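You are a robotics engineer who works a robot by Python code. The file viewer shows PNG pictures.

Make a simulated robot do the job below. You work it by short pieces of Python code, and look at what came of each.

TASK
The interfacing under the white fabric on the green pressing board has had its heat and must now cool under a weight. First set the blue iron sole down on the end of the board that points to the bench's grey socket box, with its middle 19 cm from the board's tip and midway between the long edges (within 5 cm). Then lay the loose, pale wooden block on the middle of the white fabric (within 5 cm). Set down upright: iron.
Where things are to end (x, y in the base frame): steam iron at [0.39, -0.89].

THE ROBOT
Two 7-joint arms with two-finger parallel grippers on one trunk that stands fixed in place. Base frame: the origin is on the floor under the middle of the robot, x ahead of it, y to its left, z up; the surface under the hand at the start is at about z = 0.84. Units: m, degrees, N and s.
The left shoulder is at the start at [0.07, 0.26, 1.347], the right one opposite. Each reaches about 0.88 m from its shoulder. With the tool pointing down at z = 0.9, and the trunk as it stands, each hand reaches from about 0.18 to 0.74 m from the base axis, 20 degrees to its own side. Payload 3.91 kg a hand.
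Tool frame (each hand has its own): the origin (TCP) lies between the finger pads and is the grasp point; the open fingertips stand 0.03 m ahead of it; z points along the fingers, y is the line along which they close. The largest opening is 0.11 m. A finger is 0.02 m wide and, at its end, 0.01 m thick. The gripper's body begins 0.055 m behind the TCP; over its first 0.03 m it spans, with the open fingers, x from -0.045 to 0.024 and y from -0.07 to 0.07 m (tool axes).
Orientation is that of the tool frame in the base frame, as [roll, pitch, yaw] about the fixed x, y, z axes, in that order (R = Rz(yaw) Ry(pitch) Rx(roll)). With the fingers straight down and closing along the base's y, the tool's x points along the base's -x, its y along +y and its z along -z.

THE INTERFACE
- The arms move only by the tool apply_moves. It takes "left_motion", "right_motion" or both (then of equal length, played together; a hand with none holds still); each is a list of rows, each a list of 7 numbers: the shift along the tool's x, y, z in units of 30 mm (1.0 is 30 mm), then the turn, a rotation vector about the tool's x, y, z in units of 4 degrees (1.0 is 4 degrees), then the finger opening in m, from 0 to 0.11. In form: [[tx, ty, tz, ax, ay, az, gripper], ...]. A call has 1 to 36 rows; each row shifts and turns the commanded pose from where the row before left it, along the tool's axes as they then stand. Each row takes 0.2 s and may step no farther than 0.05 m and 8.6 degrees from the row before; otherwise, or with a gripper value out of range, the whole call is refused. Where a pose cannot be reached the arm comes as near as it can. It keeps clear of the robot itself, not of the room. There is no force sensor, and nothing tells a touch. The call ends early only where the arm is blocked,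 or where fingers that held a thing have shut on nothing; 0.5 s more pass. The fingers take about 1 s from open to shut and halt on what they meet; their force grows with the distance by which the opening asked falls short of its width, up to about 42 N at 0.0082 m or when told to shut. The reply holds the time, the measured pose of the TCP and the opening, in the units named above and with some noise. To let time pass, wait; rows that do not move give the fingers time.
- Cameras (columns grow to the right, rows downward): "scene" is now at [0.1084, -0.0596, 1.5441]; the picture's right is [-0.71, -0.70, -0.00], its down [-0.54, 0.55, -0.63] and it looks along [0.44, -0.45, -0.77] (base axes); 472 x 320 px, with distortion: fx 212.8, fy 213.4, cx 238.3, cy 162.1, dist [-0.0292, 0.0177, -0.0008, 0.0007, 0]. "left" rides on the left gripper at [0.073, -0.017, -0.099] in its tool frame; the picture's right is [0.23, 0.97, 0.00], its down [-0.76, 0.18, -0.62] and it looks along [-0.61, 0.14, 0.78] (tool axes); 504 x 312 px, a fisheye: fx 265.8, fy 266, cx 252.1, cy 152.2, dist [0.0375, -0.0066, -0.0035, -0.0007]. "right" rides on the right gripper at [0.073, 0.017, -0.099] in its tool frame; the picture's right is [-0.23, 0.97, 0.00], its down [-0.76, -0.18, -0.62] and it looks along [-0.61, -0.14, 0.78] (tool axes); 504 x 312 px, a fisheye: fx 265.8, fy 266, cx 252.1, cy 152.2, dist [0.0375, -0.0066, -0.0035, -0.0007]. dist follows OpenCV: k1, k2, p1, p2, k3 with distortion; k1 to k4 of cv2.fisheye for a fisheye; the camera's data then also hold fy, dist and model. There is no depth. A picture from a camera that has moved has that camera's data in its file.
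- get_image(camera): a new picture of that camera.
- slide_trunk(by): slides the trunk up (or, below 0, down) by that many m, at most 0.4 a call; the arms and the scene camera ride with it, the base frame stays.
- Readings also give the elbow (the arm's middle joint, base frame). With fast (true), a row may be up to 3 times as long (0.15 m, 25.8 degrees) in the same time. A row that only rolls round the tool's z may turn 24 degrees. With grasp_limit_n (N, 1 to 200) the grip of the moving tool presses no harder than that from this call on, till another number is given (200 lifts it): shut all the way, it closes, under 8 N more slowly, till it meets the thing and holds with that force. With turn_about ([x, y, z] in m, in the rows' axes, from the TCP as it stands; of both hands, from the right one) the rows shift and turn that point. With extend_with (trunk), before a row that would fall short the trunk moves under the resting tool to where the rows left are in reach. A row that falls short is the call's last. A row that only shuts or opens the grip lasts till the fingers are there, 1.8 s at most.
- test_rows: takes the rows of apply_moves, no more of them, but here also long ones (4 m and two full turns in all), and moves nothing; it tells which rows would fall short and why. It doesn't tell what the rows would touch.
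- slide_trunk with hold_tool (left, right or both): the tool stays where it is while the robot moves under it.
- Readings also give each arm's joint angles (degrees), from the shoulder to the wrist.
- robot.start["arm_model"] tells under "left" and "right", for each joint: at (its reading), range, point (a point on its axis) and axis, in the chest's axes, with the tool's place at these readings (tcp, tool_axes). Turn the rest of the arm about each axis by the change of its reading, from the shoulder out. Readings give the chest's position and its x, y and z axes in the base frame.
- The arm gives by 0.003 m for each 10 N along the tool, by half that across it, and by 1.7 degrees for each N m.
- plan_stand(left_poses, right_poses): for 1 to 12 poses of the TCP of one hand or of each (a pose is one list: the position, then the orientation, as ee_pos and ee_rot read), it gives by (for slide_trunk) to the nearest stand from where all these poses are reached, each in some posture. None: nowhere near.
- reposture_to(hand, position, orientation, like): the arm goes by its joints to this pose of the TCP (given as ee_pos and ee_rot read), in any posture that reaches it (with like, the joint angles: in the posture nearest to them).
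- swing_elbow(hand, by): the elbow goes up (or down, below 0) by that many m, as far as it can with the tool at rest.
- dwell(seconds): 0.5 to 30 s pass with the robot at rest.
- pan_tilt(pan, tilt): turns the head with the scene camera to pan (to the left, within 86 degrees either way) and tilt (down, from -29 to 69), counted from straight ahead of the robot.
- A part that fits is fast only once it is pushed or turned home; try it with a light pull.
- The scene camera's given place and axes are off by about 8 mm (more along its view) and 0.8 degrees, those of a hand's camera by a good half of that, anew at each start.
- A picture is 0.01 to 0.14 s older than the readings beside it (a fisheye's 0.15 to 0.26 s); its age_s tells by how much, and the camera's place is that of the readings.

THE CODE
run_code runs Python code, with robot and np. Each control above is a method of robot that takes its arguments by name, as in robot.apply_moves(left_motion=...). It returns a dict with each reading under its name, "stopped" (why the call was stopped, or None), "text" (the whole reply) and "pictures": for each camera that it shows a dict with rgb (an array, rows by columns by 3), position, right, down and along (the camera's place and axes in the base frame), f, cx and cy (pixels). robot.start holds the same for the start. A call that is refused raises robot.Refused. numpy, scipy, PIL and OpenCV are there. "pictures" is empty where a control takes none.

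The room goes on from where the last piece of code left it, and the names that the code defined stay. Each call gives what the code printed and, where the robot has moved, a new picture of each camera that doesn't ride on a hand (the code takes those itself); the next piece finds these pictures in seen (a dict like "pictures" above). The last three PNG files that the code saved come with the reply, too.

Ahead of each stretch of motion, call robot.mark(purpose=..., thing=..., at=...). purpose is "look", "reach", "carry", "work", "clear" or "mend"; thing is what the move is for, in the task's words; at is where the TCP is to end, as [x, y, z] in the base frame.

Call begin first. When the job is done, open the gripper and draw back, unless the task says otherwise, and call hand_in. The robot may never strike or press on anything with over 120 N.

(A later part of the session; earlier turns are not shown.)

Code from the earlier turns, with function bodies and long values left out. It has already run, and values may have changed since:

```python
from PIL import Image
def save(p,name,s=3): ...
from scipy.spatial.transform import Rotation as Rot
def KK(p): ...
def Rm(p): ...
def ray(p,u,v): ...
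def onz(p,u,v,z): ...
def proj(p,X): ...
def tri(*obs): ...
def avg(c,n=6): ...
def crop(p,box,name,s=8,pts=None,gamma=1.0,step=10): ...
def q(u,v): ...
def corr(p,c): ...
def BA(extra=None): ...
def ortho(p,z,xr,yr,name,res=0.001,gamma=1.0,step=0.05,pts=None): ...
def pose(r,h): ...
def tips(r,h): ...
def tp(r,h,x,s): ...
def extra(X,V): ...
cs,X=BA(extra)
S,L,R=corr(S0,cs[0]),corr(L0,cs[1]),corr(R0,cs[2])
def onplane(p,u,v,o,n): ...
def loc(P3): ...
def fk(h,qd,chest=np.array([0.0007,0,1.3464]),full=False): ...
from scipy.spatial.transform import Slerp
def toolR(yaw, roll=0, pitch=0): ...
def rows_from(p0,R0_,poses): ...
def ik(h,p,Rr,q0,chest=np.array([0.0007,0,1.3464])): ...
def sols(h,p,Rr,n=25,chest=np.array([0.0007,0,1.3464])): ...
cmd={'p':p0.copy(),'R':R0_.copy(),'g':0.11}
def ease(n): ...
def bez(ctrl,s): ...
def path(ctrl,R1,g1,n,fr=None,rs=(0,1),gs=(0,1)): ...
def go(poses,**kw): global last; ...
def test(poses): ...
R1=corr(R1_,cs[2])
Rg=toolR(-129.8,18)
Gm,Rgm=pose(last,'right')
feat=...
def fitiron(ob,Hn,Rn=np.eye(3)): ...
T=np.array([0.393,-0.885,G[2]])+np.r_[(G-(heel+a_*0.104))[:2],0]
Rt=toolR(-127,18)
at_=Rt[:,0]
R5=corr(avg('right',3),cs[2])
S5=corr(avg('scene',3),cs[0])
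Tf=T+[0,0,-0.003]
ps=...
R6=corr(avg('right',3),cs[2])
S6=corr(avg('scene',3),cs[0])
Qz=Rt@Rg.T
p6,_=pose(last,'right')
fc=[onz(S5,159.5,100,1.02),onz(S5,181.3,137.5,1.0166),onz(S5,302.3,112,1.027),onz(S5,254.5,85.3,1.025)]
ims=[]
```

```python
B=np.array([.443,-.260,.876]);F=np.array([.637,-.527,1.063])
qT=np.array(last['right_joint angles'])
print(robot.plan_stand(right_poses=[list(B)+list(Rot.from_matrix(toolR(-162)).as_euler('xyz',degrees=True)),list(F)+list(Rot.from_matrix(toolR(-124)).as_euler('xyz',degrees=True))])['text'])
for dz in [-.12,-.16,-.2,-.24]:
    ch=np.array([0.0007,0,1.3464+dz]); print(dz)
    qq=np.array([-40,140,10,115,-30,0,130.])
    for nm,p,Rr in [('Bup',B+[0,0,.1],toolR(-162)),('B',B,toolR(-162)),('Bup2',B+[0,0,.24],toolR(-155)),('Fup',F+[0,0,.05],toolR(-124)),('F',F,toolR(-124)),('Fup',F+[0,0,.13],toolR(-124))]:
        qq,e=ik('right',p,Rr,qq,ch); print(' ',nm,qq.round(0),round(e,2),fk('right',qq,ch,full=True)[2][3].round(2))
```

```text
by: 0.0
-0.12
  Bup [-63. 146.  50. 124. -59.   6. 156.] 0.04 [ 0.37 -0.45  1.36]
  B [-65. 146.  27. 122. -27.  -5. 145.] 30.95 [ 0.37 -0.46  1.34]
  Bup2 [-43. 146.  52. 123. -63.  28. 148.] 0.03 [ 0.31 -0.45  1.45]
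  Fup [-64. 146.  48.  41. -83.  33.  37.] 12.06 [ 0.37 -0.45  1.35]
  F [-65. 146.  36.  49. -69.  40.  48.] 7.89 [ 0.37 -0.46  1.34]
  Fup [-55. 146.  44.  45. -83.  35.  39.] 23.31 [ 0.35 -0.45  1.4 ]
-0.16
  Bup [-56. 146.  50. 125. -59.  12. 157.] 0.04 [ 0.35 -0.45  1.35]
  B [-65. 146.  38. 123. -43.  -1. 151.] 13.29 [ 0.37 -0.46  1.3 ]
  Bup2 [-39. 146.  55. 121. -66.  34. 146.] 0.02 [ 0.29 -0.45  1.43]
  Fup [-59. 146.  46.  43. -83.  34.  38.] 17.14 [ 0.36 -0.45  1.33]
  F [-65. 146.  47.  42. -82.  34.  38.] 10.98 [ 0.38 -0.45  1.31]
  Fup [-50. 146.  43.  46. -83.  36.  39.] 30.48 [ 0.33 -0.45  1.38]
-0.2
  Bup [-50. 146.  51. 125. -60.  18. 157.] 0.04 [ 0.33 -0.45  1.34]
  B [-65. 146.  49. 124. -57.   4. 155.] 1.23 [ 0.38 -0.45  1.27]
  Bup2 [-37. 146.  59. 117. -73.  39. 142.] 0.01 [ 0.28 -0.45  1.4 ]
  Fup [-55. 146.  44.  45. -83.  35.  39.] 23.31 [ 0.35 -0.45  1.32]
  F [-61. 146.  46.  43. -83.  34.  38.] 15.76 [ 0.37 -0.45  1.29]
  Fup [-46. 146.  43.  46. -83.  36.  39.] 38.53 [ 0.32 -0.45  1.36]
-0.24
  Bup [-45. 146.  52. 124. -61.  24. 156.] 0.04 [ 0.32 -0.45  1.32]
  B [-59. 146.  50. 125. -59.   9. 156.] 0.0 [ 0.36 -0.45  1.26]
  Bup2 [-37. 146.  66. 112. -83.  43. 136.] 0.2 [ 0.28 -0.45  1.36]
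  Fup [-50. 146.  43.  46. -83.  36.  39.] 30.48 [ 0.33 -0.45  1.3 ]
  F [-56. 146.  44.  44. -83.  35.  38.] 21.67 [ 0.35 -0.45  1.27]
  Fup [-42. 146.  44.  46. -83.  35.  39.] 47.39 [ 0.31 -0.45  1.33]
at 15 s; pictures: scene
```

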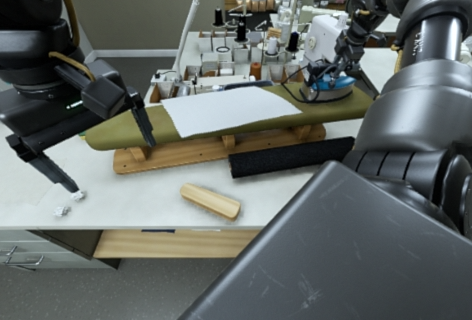

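```python
ch=np.array([0.0007,0,1.3464])
Tback=T-0.10*Rt[:,2]
qa,e=ik('right',Tback,Rt,qT); print(qa.round(0),e)
for zz in(1.15,1.25):
  for seed in ([110,45,-135,115,-50,0,140.],[90,55,-110,115,-70,0,130.]):
    qb,e=ik('right',np.array([.43,-.30,zz]),toolR(-162),np.array(seed)); print('end',qb.round(0),e)
    for t in np.linspace(0,1,9):
        p,Rr,pts=fk('right',qa+(qb-qa)*t,full=True); print('  ',p.round(2),Rr[:,2].round(2),pts[3].round(2))
for pitch,yawF in [(-10,-145),(-15,-145),(-15,-135)]:
    print('pitch',pitch,yawF,toolR(-162,0,pitch)[:,2].round(2))
    qq=np.array([-40,140,10,115,-30,0,130.])
    for nm,p,Rr,dz in [('Bup',B+[0,0,.3],toolR(-162,0,pitch),0),('B',B,toolR(-162,0,pitch),-.22),('Fup',F+[0,0,.05],toolR(yawF,0,pitch),-.22),('F',F,toolR(yawF,0,pitch),-.22),('Fup',F+[-.03,0.01,.1],toolR(yawF,0,pitch),-.22),('F',F,toolR(yawF,0,pitch),-.1)]:
        ch=np.array([0.0007,0,1.3464+dz]);qq,e=ik('right',p,Rr,qq,ch); print(' ',nm,qq.round(0),round(e,2),fk('right',qq,ch,full=True)[2][3].round(2))
```

```text
[-20. 120. -18.  53. -50.  41.  24.] 0.008850289548740902
end [ 128.   40. -132.  128.  -61.   13.  152.] 0.004702200714295713
   [ 0.37 -0.86  1.25] [ 0.25 -0.19 -0.95] [ 0.16 -0.59  1.5 ]
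   [ 0.31 -0.83  1.16] [ 0.25 -0.01 -0.97] [ 0.1  -0.62  1.46]
   [ 0.31 -0.75  1.06] [ 0.25  0.22 -0.94] [ 0.08 -0.64  1.39]
   [ 0.36 -0.63  0.99] [ 0.22  0.43 -0.88] [ 0.1  -0.64  1.33]
   [ 0.41 -0.5   0.98] [ 0.12  0.57 -0.81] [ 0.15 -0.63  1.3 ]
   [ 0.45 -0.38  1.01] [-0.   0.6 -0.8] [ 0.22 -0.61  1.3 ]
   [ 0.45 -0.31  1.06] [-0.1   0.5  -0.86] [ 0.28 -0.57  1.34]
   [ 0.44 -0.28  1.1 ] [-0.1   0.29 -0.95] [ 0.32 -0.53  1.42]
   [ 0.43 -0.3   1.15] [ 0.  0. -1.] [ 0.32 -0.49  1.52]
end [ 110.   47. -103.  127.  -83.   12.  151.] 0.008081019339268084
   [ 0.37 -0.86  1.25] [ 0.25 -0.19 -0.95] [ 0.16 -0.59  1.5 ]
   [ 0.31 -0.83  1.17] [ 0.23 -0.01 -0.97] [ 0.11 -0.62  1.46]
   [ 0.31 -0.75  1.08] [ 0.21  0.2  -0.96] [ 0.08 -0.63  1.41]
   [ 0.34 -0.65  1.02] [ 0.17  0.4  -0.9 ] [ 0.09 -0.64  1.35]
   [ 0.38 -0.53  1.01] [ 0.08  0.53 -0.85] [ 0.13 -0.63  1.31]
   [ 0.41 -0.43  1.02] [-0.04  0.55 -0.83] [ 0.19 -0.62  1.29]
   [ 0.43 -0.35  1.06] [-0.13  0.46 -0.88] [ 0.25 -0.59  1.31]
   [ 0.43 -0.31  1.1 ] [-0.12  0.26 -0.96] [ 0.31 -0.56  1.36]
   [ 0.43 -0.3   1.15] [-0.  0. -1.] [ 0.34 -0.52  1.44]
end [ 141.   40. -128.  125.  -68.   29.  149.] 0.005531602424461173
   [ 0.37 -0.86  1.25] [ 0.25 -0.19 -0.95] [ 0.16 -0.59  1.5 ]
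   [ 0.31 -0.83  1.16] [ 0.28  0.02 -0.96] [ 0.1  -0.62  1.46]
   [ 0.33 -0.74  1.08] [ 0.31  0.28 -0.91] [ 0.08 -0.64  1.39]
   [ 0.38 -0.62  1.03] [ 0.28  0.51 -0.81] [ 0.1  -0.64  1.34]
   [ 0.44 -0.49  1.04] [ 0.17  0.67 -0.73] [ 0.16 -0.63  1.31]
   [ 0.47 -0.37  1.09] [ 0.01  0.69 -0.72] [ 0.23 -0.61  1.32]
   [ 0.47 -0.3   1.15] [-0.1   0.57 -0.81] [ 0.28 -0.57  1.38]
   [ 0.45 -0.28  1.2 ] [-0.11  0.32 -0.94] [ 0.3  -0.53  1.47]
   [ 0.43 -0.3   1.25] [ 0.  0. -1.] [ 0.28 -0.49  1.57]
end [ 129.   45. -109.  124.  -83.   28.  149.] 0.008879782154299564
   [ 0.37 -0.86  1.25] [ 0.25 -0.19 -0.95] [ 0.16 -0.59  1.5 ]
   [ 0.32 -0.82  1.17] [ 0.27  0.02 -0.96] [ 0.1  -0.62  1.46]
   [ 0.32 -0.74  1.09] [ 0.29  0.27 -0.92] [ 0.08 -0.64  1.4 ]
   [ 0.37 -0.63  1.05] [ 0.26  0.49 -0.83] [ 0.09 -0.64  1.35]
   [ 0.42 -0.51  1.05] [ 0.15  0.64 -0.75] [ 0.14 -0.63  1.31]
   [ 0.45 -0.4   1.09] [ 0.    0.67 -0.75] [ 0.21 -0.61  1.31]
   [ 0.46 -0.33  1.15] [-0.11  0.56 -0.82] [ 0.27 -0.58  1.35]
   [ 0.45 -0.29  1.2 ] [-0.12  0.32 -0.94] [ 0.3  -0.55  1.43]
   [ 0.43 -0.3   1.25] [ 0.  0. -1.] [ 0.3  -0.51  1.52]
pitch -10 -145 [ 0.17  0.05 -0.98]
  Bup [-44. 146.  42. 132. -49.   7. 160.] 0.03 [ 0.31 -0.45  1.57]
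  B [-57. 146.  42. 131. -48.  -6. 158.] 0.0 [ 0.36 -0.45  1.28]
  Fup [-50. 146.  34.  46. -74.  48.  64.] 12.72 [ 0.34 -0.46  1.31]
  F [-55. 146.  34.  46. -71.  49.  65.] 4.5 [ 0.35 -0.46  1.29]
  Fup [-44. 146.  36.  48. -83.  47.  60.] 12.43 [ 0.31 -0.46  1.34]
  F [-65. 140.  39.  55. -60.  39.  74.] 0.01 [ 0.36 -0.49  1.35]
pitch -15 -145 [ 0.25  0.08 -0.97]
  Bup [-42. 146.  38. 135. -44.   0. 161.] 0.03 [ 0.3  -0.46  1.57]
  B [-56. 146.  38. 134. -44. -13. 158.] 0.0 [ 0.35 -0.46  1.29]
  Fup [-48. 146.  27.  49. -64.  55.  71.] 5.15 [ 0.33 -0.46  1.32]
  F [-52. 144.  29.  52. -62.  51.  72.] 0.0 [ 0.34 -0.47  1.3 ]
  Fup [-44. 146.  33.  48. -79.  53.  61.] 5.32 [ 0.31 -0.46  1.34]
  F [-65. 135.  44.  59. -59.  34.  74.] 0.02 [ 0.34 -0.51  1.35]
pitch -15 -135 [ 0.25  0.08 -0.97]
  Bup [-42. 146.  38. 135. -44.   0. 161.] 0.03 [ 0.3  -0.46  1.57]
  B [-56. 146.  38. 134. -44. -13. 158.] 0.0 [ 0.35 -0.46  1.29]
  Fup [-47. 146.  23.  50. -58.  60.  65.] 8.0 [ 0.33 -0.46  1.32]
  F [-52. 146.  23.  50. -57.  59.  65.] 0.0 [ 0.34 -0.46  1.3 ]
  Fup [-42. 146.  28.  50. -73.  57.  56.] 8.54 [ 0.31 -0.46  1.35]
  F [-65. 137.  39.  56. -56.  41.  65.] 0.01 [ 0.34 -0.5   1.35]
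at 15 s; pictures: none, as the robot has not moved
```

```python
for pitch,yawF in [(-10,-135),(-10,-127)]:
  for dz in(-.1,-.05,0):
    qq=np.array([-40,140,10,115,-30,0,130.]); print(pitch,yawF,dz)
    for nm,p,Rr in [('Bup',B+[0,0,.23],toolR(-162,0,pitch)),('mid',(B+F)/2*[1,1,0]+[0,0,1.11],toolR(-148,0,pitch)),('Fup',F+[0,0,.05],toolR(yawF,0,pitch)),('F',F,toolR(yawF,0,pitch)),('Fup',F+[-.03,0.0,.13],toolR(yawF,0,pitch))]:
        ch=np.array([0.0007,0,1.3464+dz]);qq,e=ik('right',p,Rr,qq,ch); print(' ',nm,qq.round(0),round(e,2))
def poly(Pp,R1,g1,n,rs=(0,1),gs=(0,1),fr=None,ramp=0.25):
    fr=fr or cmd; Pp=np.array(Pp); d=np.r_[0,np.cumsum(np.linalg.norm(np.diff(Pp,axis=0),axis=1))]
    t=(np.arange(n)+.5)/n; v=np.minimum(1,np.minimum(t,1-t)/ramp); v=np.sin(v*np.pi/2); s=np.cumsum(v)/v.sum()
    Q_=np.array([np.interp(s*d[-1],d,Pp[:,k]) for k in range(3)]).T
    sl=Slerp([0,1],Rot.from_matrix([fr['R'],R1])); f=lambda a:np.clip((s-a[0])/(a[1]-a[0]),0,1)
    return [(Q_[i],sl(f(rs)[i]).as_matrix(),fr['g']+(g1-fr['g'])*f(gs)[i]) for i in range(n)]
Rb=toolR(-162.5,0,-10); Bup=B+[-0.003,0,0.27]
o=cmd['p']; o1=o-0.06*Rt[:,2]
Pp=np.vstack([o,bez([o1,o1-0.07*Rt[:,2],[.36,-.65,1.28],[.42,-.29,1.24],Bup],np.linspace(0,1,60))])
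fr=dict(cmd,g=0.05)
ps=poly(Pp,Rb,0.095,22,rs=(.12,1),gs=(.25,.9),fr=fr,ramp=.28)
print(np.round([p for p,_,_ in ps],3)); print(np.abs(rows_from(cmd['p'],cmd['R'],ps)).max(0)); test(ps)
```

```text
-10 -135 -0.1
  Bup [-39. 146.  42. 132. -49.  12. 160.] 0.03
  mid [-40. 140.  27. 103. -47.  26. 114.] 0.02
  Fup [-56. 146.  17.  58. -43.  53.  77.] 0.08
  F [-60. 144.  20.  59. -40.  48.  78.] 0.0
  Fup [-47. 146.  20.  58. -59.  56.  66.] 0.05
-10 -135 -0.05
  Bup [-47. 146.  41. 132. -49.   3. 160.] 0.03
  mid [-46. 138.  28. 104. -45.  20. 114.] 0.02
  Fup [-58. 145.  13.  62. -31.  50.  85.] 0.03
  F [-64. 144.  15.  61. -28.  46.  86.] 0.0
  Fup [-46. 146.   9.  68. -36.  53.  83.] 0.0
-10 -135 0
  Bup [-56. 146.  41. 131. -48.  -5. 159.] 0.03
  mid [-54. 136.  30. 104. -43.  14. 113.] 0.02
  Fup [-64. 144.  16.  61. -30.  45.  85.] 0.03
  F [-65. 146.   3.  68.  -8.  36.  99.] 10.68
  Fup [-49. 146.   3.  72. -23.  49.  91.] 0.01
-10 -127 -0.1
  Bup [-39. 146.  42. 132. -49.  12. 160.] 0.03
  mid [-40. 140.  27. 103. -47.  26. 114.] 0.02
  Fup [-58. 146.  21.  53. -50.  55.  63.] 0.23
  F [-63. 144.  25.  55. -47.  49.  65.] 0.0
  Fup [-51. 146.  27.  50. -72.  55.  47.] 0.58
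-10 -127 -0.05
  Bup [-47. 146.  41. 132. -49.   3. 160.] 0.03
  mid [-46. 138.  28. 104. -45.  20. 114.] 0.02
  Fup [-59. 146.  12.  60. -30.  52.  78.] 0.04
  F [-65. 145.  14.  60. -27.  48.  79.] 0.0
  Fup [-47. 146.   9.  67. -37.  55.  74.] 0.0
-10 -127 0
  Bup [-56. 146.  41. 131. -48.  -5. 159.] 0.03
  mid [-54. 136.  30. 104. -43.  14. 113.] 0.02
  Fup [-65. 145.  14.  60. -27.  48.  79.] 0.03
  F [-65. 146.   3.  68.  -7.  37.  92.] 12.62
  Fup [-50. 146.   4.  70. -23.  51.  83.] 0.02
[[ 0.392 -0.876  1.16 ]
 [ 0.388 -0.874  1.175]
 [ 0.382 -0.869  1.198]
 [ 0.375 -0.859  1.227]
 [ 0.37  -0.828  1.246]
 [ 0.369 -0.789  1.255]
 [ 0.37  -0.748  1.26 ]
 [ 0.372 -0.707  1.261]
 [ 0.375 -0.667  1.261]
 [ 0.379 -0.626  1.259]
 [ 0.383 -0.585  1.256]
 [ 0.388 -0.545  1.251]
 [ 0.393 -0.505  1.246]
 [ 0.398 -0.465  1.239]
 [ 0.404 -0.425  1.231]
 [ 0.411 -0.386  1.221]
 [ 0.417 -0.349  1.209]
 [ 0.424 -0.315  1.195]
 [ 0.431 -0.288  1.179]
 [ 0.436 -0.27   1.163]
 [ 0.439 -0.262  1.151]
 [ 0.44  -0.26   1.146]]
[1.05002311 1.08025264 1.03312006 0.23126153 0.06525566 0.59236453
 0.095     ]
every row is in reach
at 15 s; pictures: scene
```

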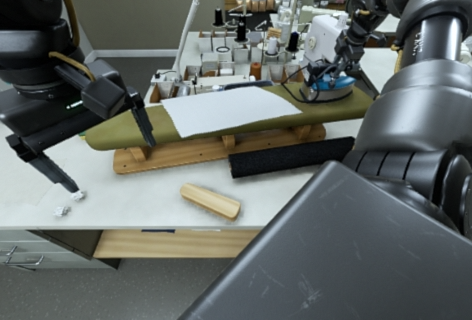

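```python
o=cmd['p']+[0,0,.003]; o1=o-0.07*Rt[:,2]
robot.mark(purpose='clear',thing='blue iron',at=[float(v) for v in o1])
ps=[(o,Rt,0.0),(o,Rt,0.05)]+path([o1],Rt,0.05,4,fr=dict(p=o,R=Rt,g=.05))
go(ps)
R7=corr(avg('right',3),cs[2]);S7=corr(avg('scene',3),cs[0])
crop(R7,(0,0,504,312),'a.png',3,gamma=.7,step=20)
assert last['stopped'] is None and last['right_finger_gap']>0.045
robot.mark(purpose='reach',thing='pale wooden block',at=[float(v) for v in B])
Pp=bez([o1,o1+[-.015,.04,.04],[.42,-.31,1.24],Bup],np.linspace(0,1,60))
go(poly(Pp,Rb,0.095,18,gs=(.15,.9)))
R8=corr(avg('right',3),cs[2]);S8=corr(avg('scene',4),cs[0])
crop(R8,(0,0,504,312),'b.png',3,gamma=.9,step=20,pts=proj(R8,[B]))
ortho(R8,0.88,(0.3,0.6),(-0.4,-0.12),'c.png',res=0.0004,step=.02,pts=[B])
```

```text
stopped None | pos [ 0.3772 -0.8641  1.2237] err [ 0.0013  0.0002 -0.0013] rot err [-0.2   0.1  -0.03] gap 0.0496 [-25.1, 117.5, -15.5, 51.6, -47.8, 40.2, 25.1] [0.0008, -0.0011, 1.3467]
stopped None | pos [ 0.4411 -0.2614  1.1432] err [ 0.0011 -0.0014 -0.0028] rot err [0.03 0.2  0.2 ] gap 0.095 [-50.6, 145.1, 44.0, 132.5, -51.1, 1.1, 160.9] [0.0007, -0.0012, 1.3468]
at 22 s; pictures: scene, a.png, b.png, c.png
```

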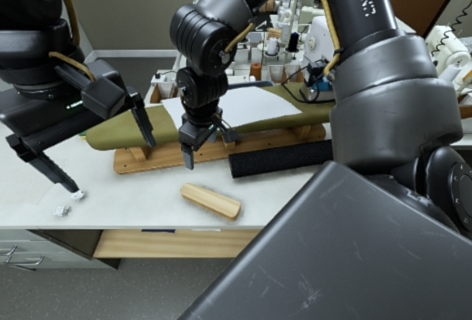

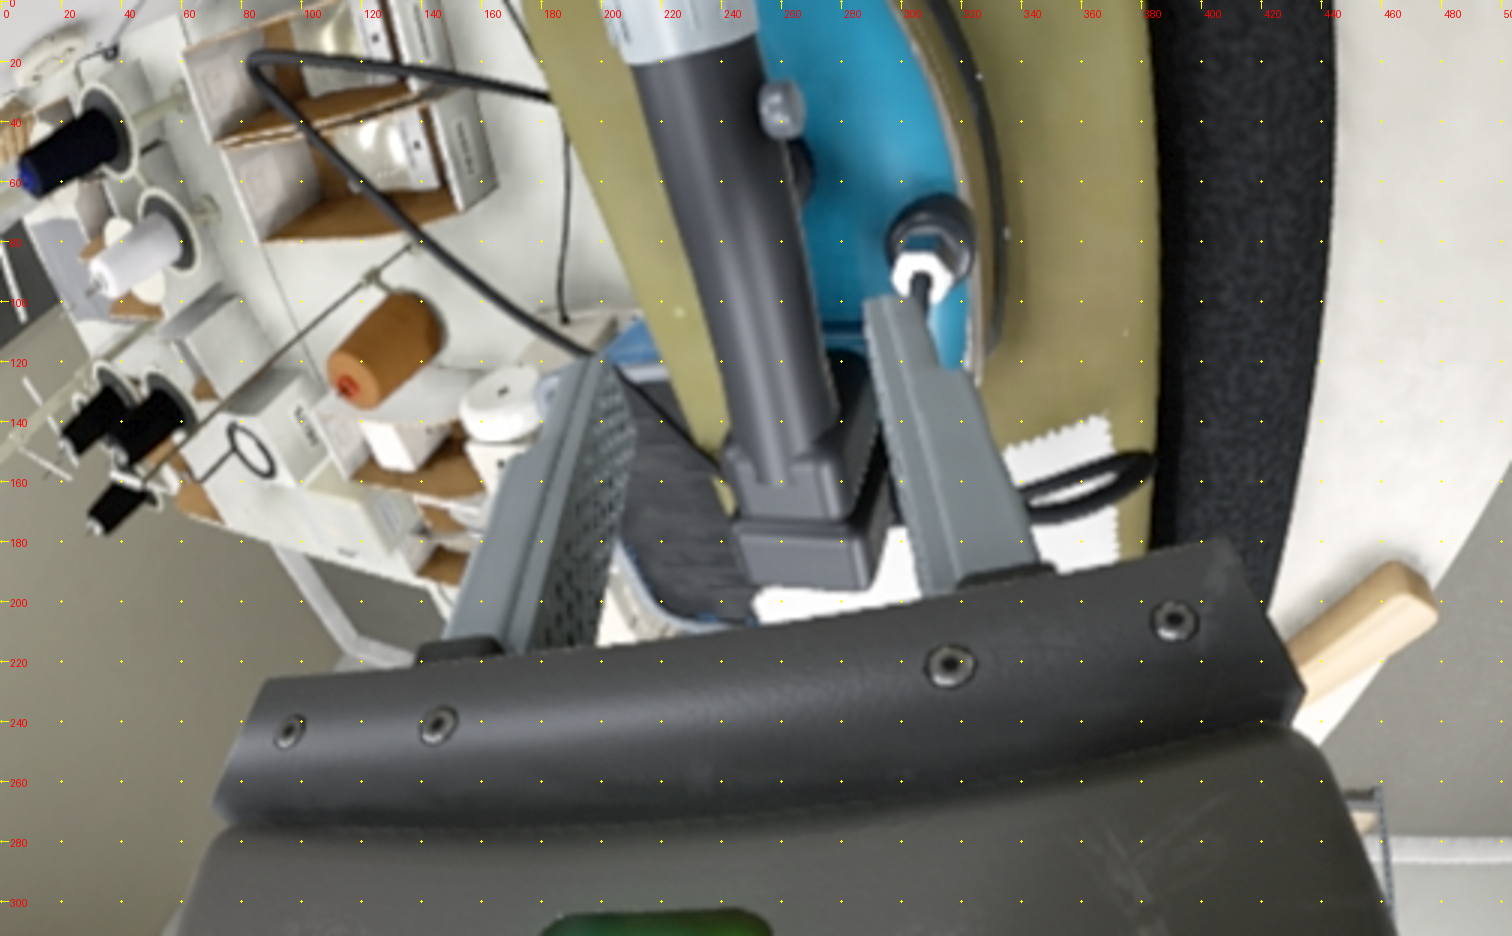

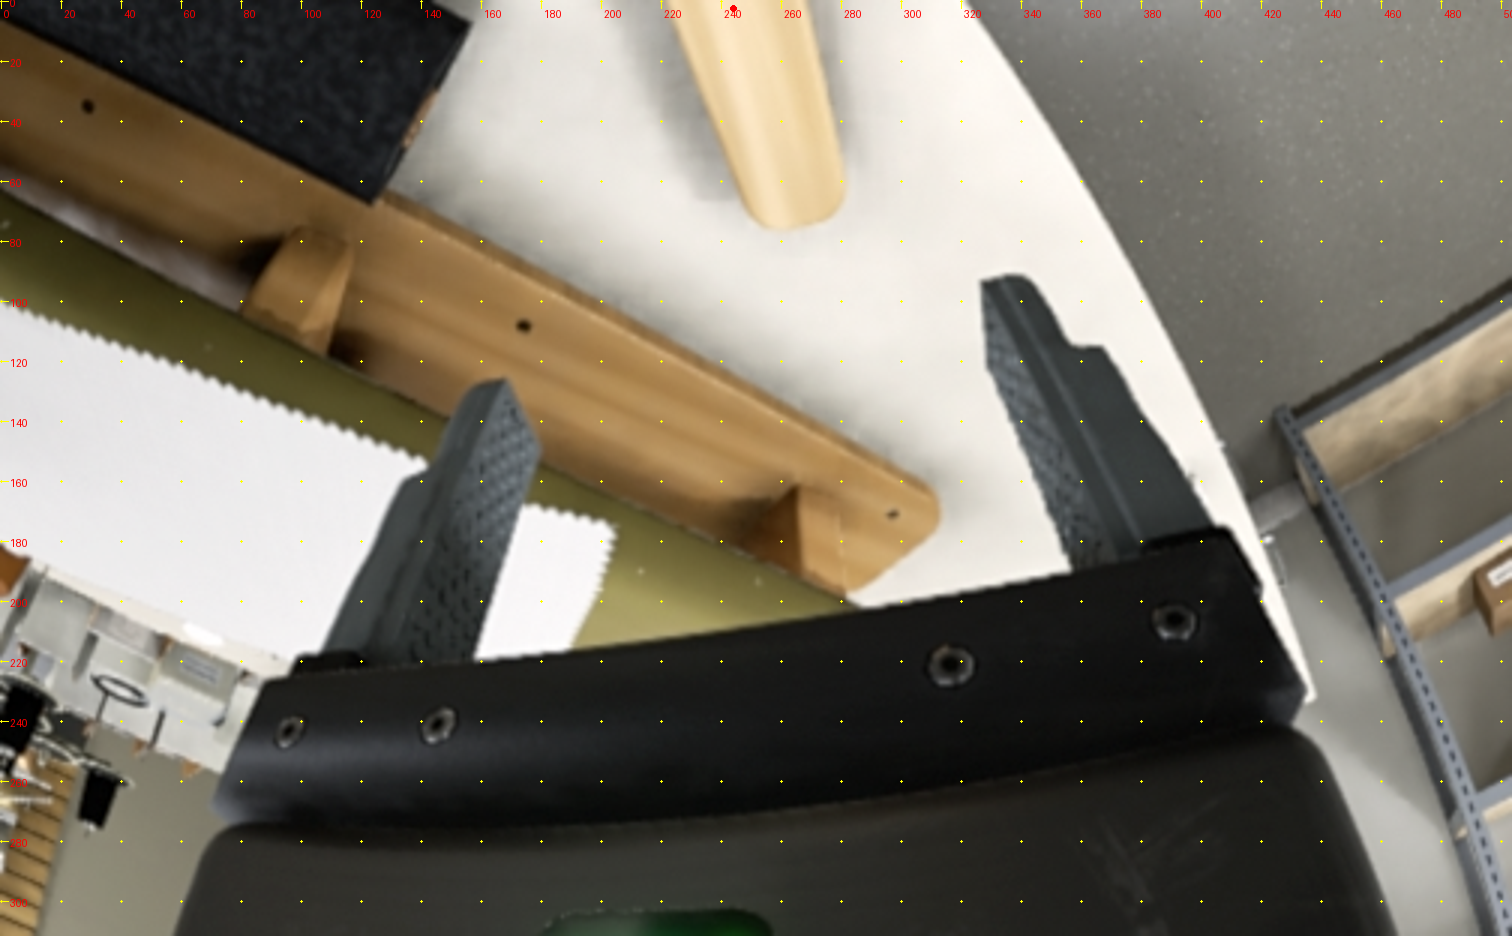

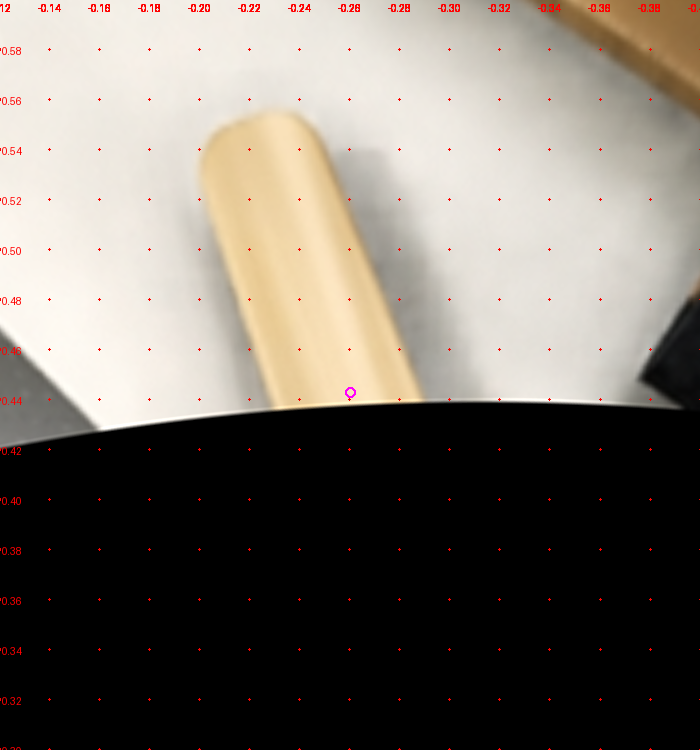

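```python
print(tri((S,200.7,154),(R,314.8,136.9),(R8,174.2,108)),tri((S,268.9,143.6),(R,190.5,96.6),(R8,29,35)))
robot.mark(purpose='reach',thing='pale wooden block',at=[float(v) for v in B])
last=robot.slide_trunk(by=-0.225); print(last['text'])
R9=corr(avg('right',3),cs[2]);S9=corr(avg('scene',4),cs[0]);L9=corr(avg('left',3),cs[1])
crop(R9,(0,0,504,312),'a.png',3,gamma=1.1,step=20,pts=proj(R9,[B]))
crop(S9,(0,0,472,320),'b.png',3,step=20,pts=proj(S9,[B]))
crop(L9,(0,0,504,312),'c.png',3,step=20,pts=proj(L9,[B]))
```

```text
(array([ 0.643 , -0.376 ,  0.8568]), [0.0007, 0.0008, 0.0015]) (array([ 0.475 , -0.6267,  0.8568]), [0.0016, 0.0006, 0.002])
time: 25.4
left_ee_pos: [0.3796, -0.0717, 1.0994]
left_ee_rot: [180.0, 0.0, -180.0]
left_finger_gap: 0.11
left_joint angles: [154.7, -12.2, -122.7, 101.3, -24.7, 52.1, -143.1]
left_elbow: [0.2434, 0.1519, 1.443]
right_ee_pos: [0.4394, -0.2599, 0.9191]
right_ee_rot: [-179.8, 9.8, -162.7]
right_finger_gap: 0.095
right_joint angles: [-50.5, 145.0, 44.3, 132.6, -51.4, 1.3, 160.9]
right_elbow: [0.3308, -0.4594, 1.308]
trunk travel left (down, up): [-0.632, 0.308]
chest position: [0.001, 0.0001, 1.121]
chest axes: [[1.0, 0.0, -0.0001], [0.0, 1.0, 0.0001], [0.0001, -0.0001, 1.0]]
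head pan, tilt: [-45.5, 50.6]
at 25 s; pictures: scene, a.png, b.png, c.png
```

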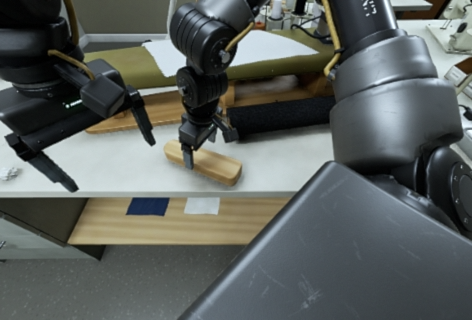

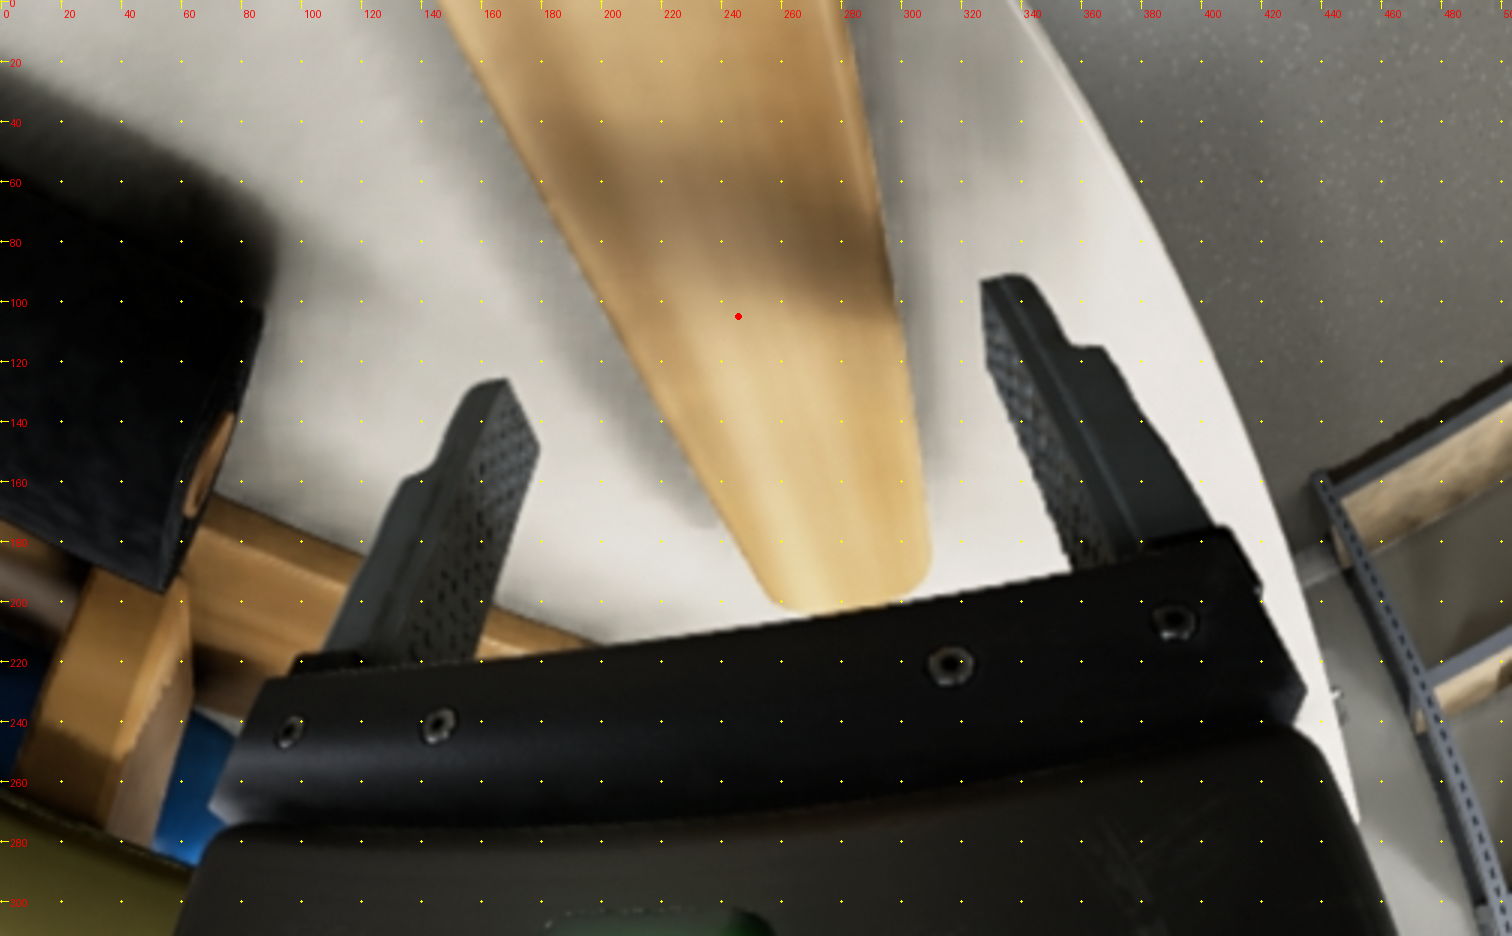

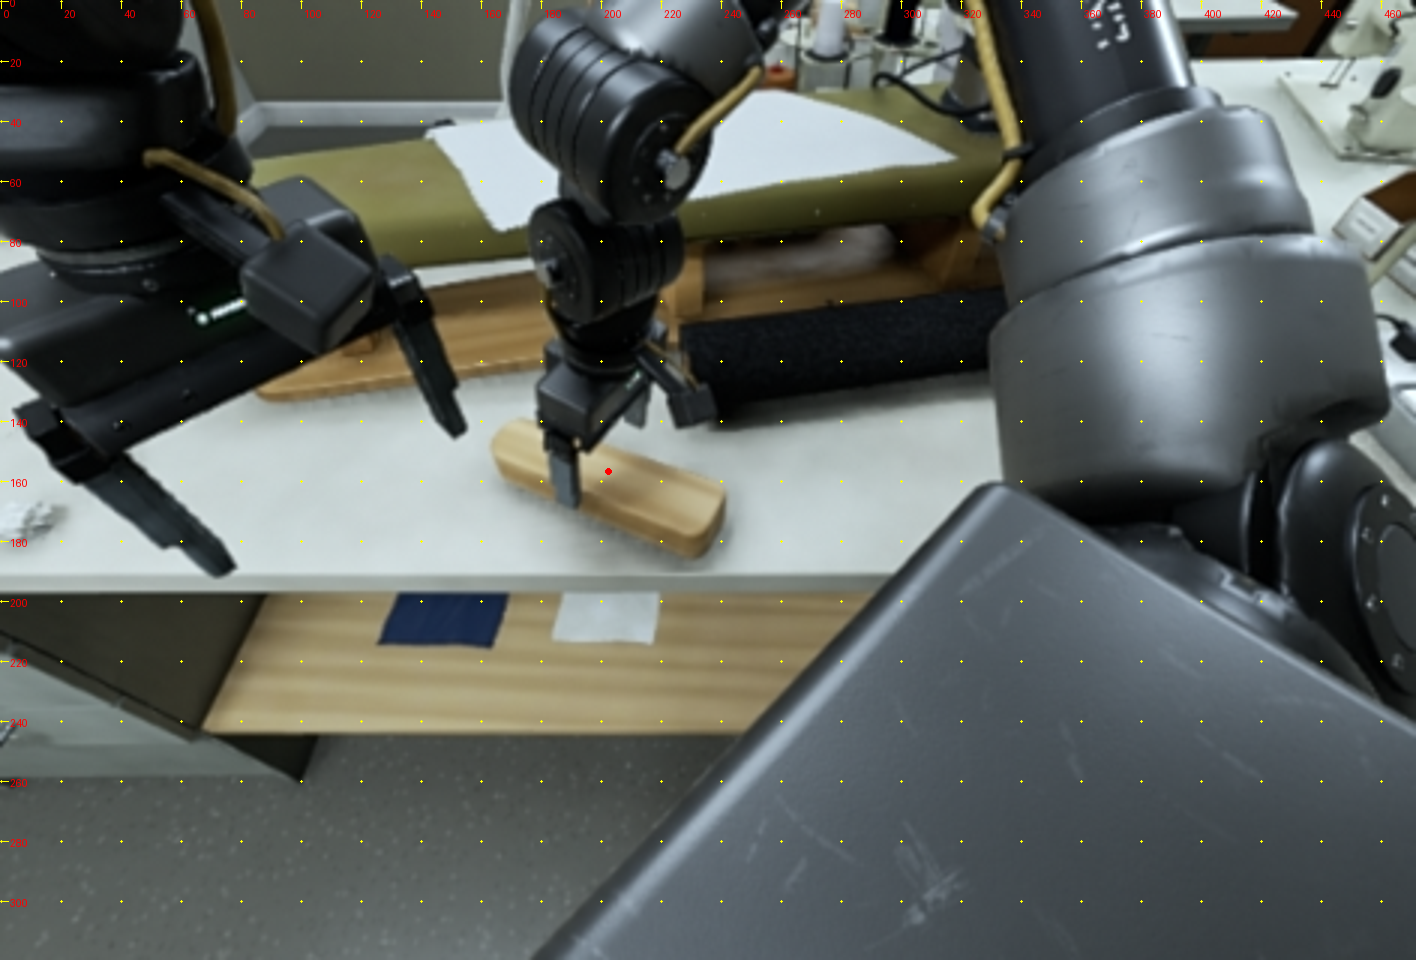

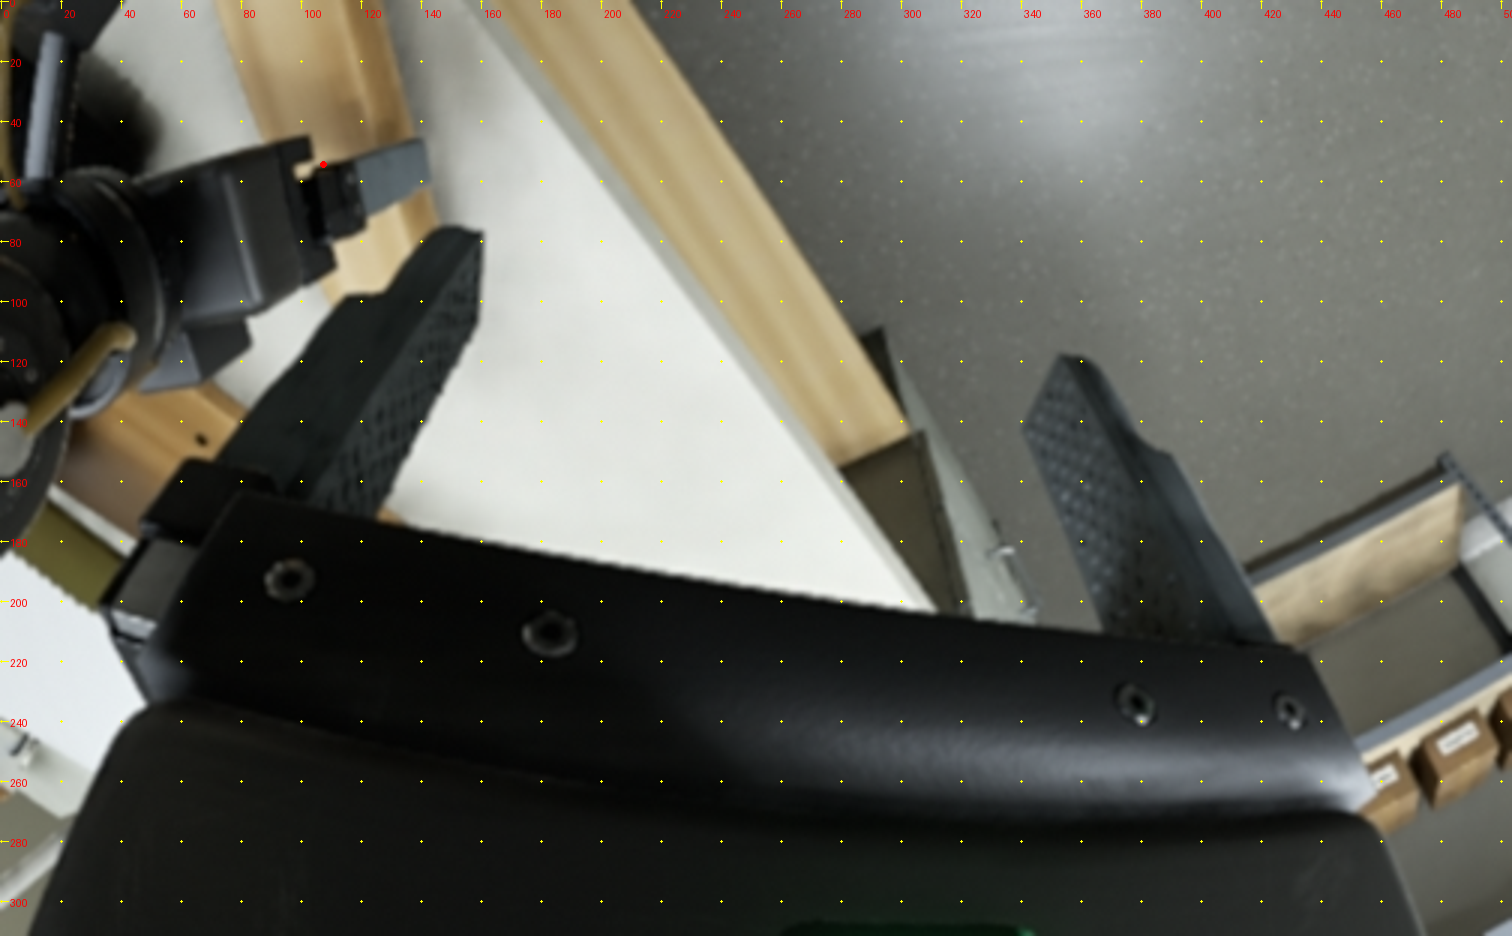

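```python
ims=[]
for p in (S9,R9,L9,R8):
    ortho(p,0.878,(0.3,0.6),(-0.36,-0.16),'a.png',res=0.0005,step=.02,gamma=1.2); ims.append(np.array(Image.open('a.png')))
Image.fromarray(np.hstack(ims)).save('a.png')
crop(S9,(150,125,260,200),'b.png',10,pts=proj(S9,[[.337,-.268,z] for z in(.83,.84,.88)]))
crop(S9,(420,50,472,170),'c.png',8)
print('f1',tri((S,302.3,112.2),(S9,319,53),(R7,369,138),(R,110.8,117.8)))
print('f far',tri((S,159.5,100),(S9,140.5,43.5)))
```

```text
f1 (array([ 0.4026, -0.7097,  1.0242]), [0.0015, 0.0013, 0.0011, 0.0006])
f far (array([ 0.8851, -0.3738,  1.0093]), [0.001, 0.001])
at 25 s; pictures: a.png, b.png, c.png
```

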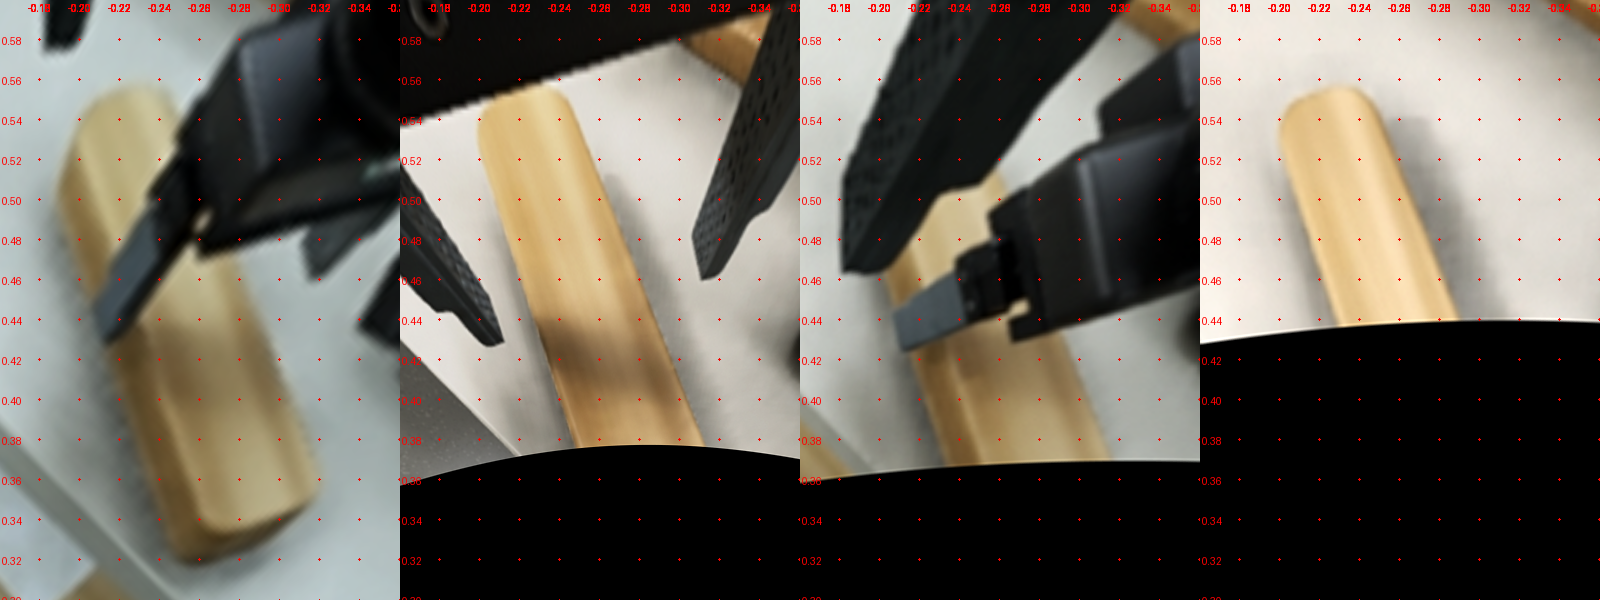

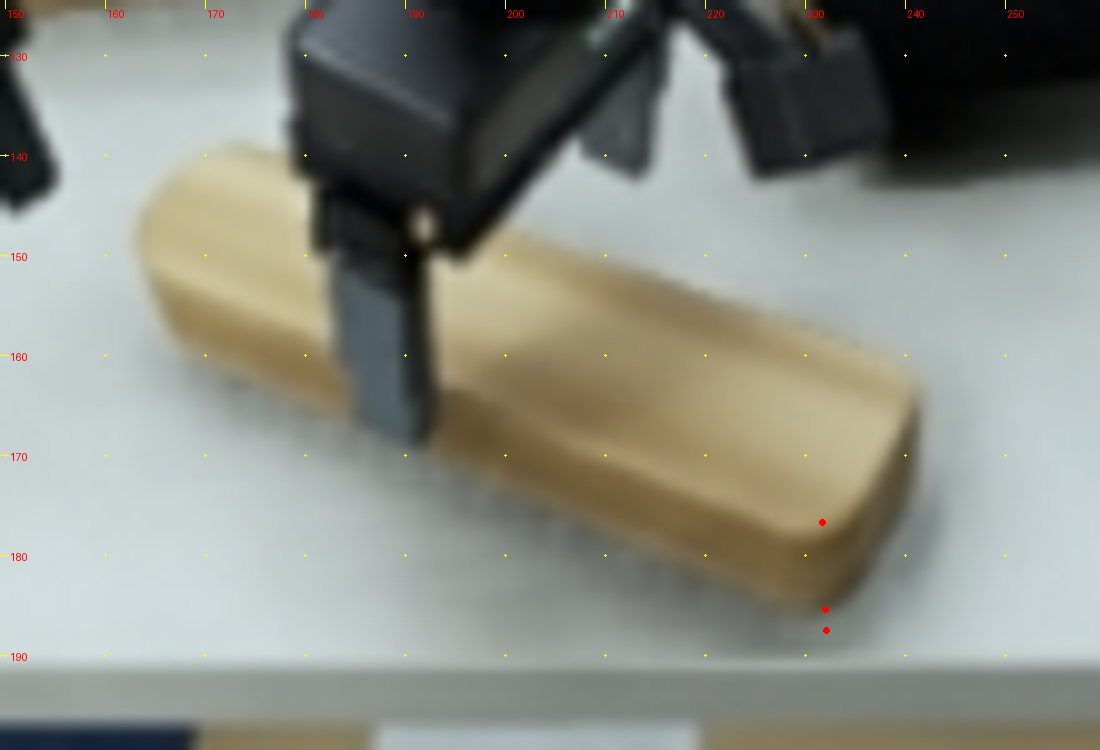

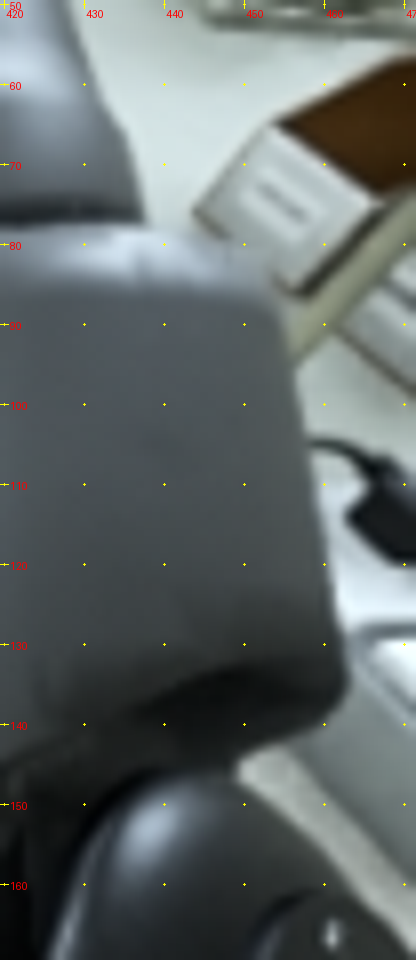

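```python
cmd['p']=cmd['p']+[0,0,-0.2255]
B=np.array([.439,-.2605,.878])
ps=path([B],Rb,0.08,4)
test(ps)
robot.mark(purpose='reach',thing='pale wooden block',at=[float(v) for v in B])
go(ps+[(B,Rb,0.0)])
Bm,Rbm=pose(last,'right')
R10=corr(avg('right',2),cs[2])
assert 0.045<last['right_finger_gap']<0.07
F=np.array([.635,-.532,Bm[2]+1.026-0.838])
robot.mark(purpose='carry',thing='pale wooden block',at=[float(v) for v in F])
last=robot.slide_trunk(by=0.145); print(last['text'])
R11=corr(avg('right',3),cs[2]);S11=corr(avg('scene',4),cs[0])
crop(R10,(0,0,504,312),'a.png',2,step=20)
crop(R11,(0,0,504,312),'b.png',2,step=20)
crop(S11,(0,0,472,320),'c.png',3,step=20)
```

```text
every row is in reach
stopped None | pos [ 0.4403 -0.259   0.875 ] err [ 0.0013  0.0015 -0.003 ] rot err [-0.12  0.3  -0.1 ] gap 0.0596 [-56.9, 145.8, 42.4, 131.4, -49.0, -5.3, 159.3] [0.0009, 0.0002, 1.1209]
time: 30.1
left_ee_pos: [0.382, -0.0715, 1.2443]
left_ee_rot: [180.0, -0.1, -180.0]
left_finger_gap: 0.11
left_joint angles: [154.6, -12.3, -122.9, 101.4, -24.5, 51.9, -143.0]
left_elbow: [0.2409, 0.1543, 1.5887]
right_ee_pos: [0.4414, -0.2601, 1.0198]
right_ee_rot: [179.9, 9.7, -162.4]
right_finger_gap: 0.0596
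right_joint angles: [-57.3, 145.6, 42.8, 131.5, -49.4, -5.5, 159.4]
right_elbow: [0.3559, -0.4568, 1.4221]
trunk travel left (down, up): [-0.777, 0.163]
chest position: [-0.0, 0.0002, 1.2676]
chest axes: [[1.0, 0.0, -0.0009], [0.0, 1.0, 0.0006], [0.0009, -0.0006, 1.0]]
head pan, tilt: [-45.5, 50.6]
at 30 s; pictures: scene, a.png, b.png, c.png
```

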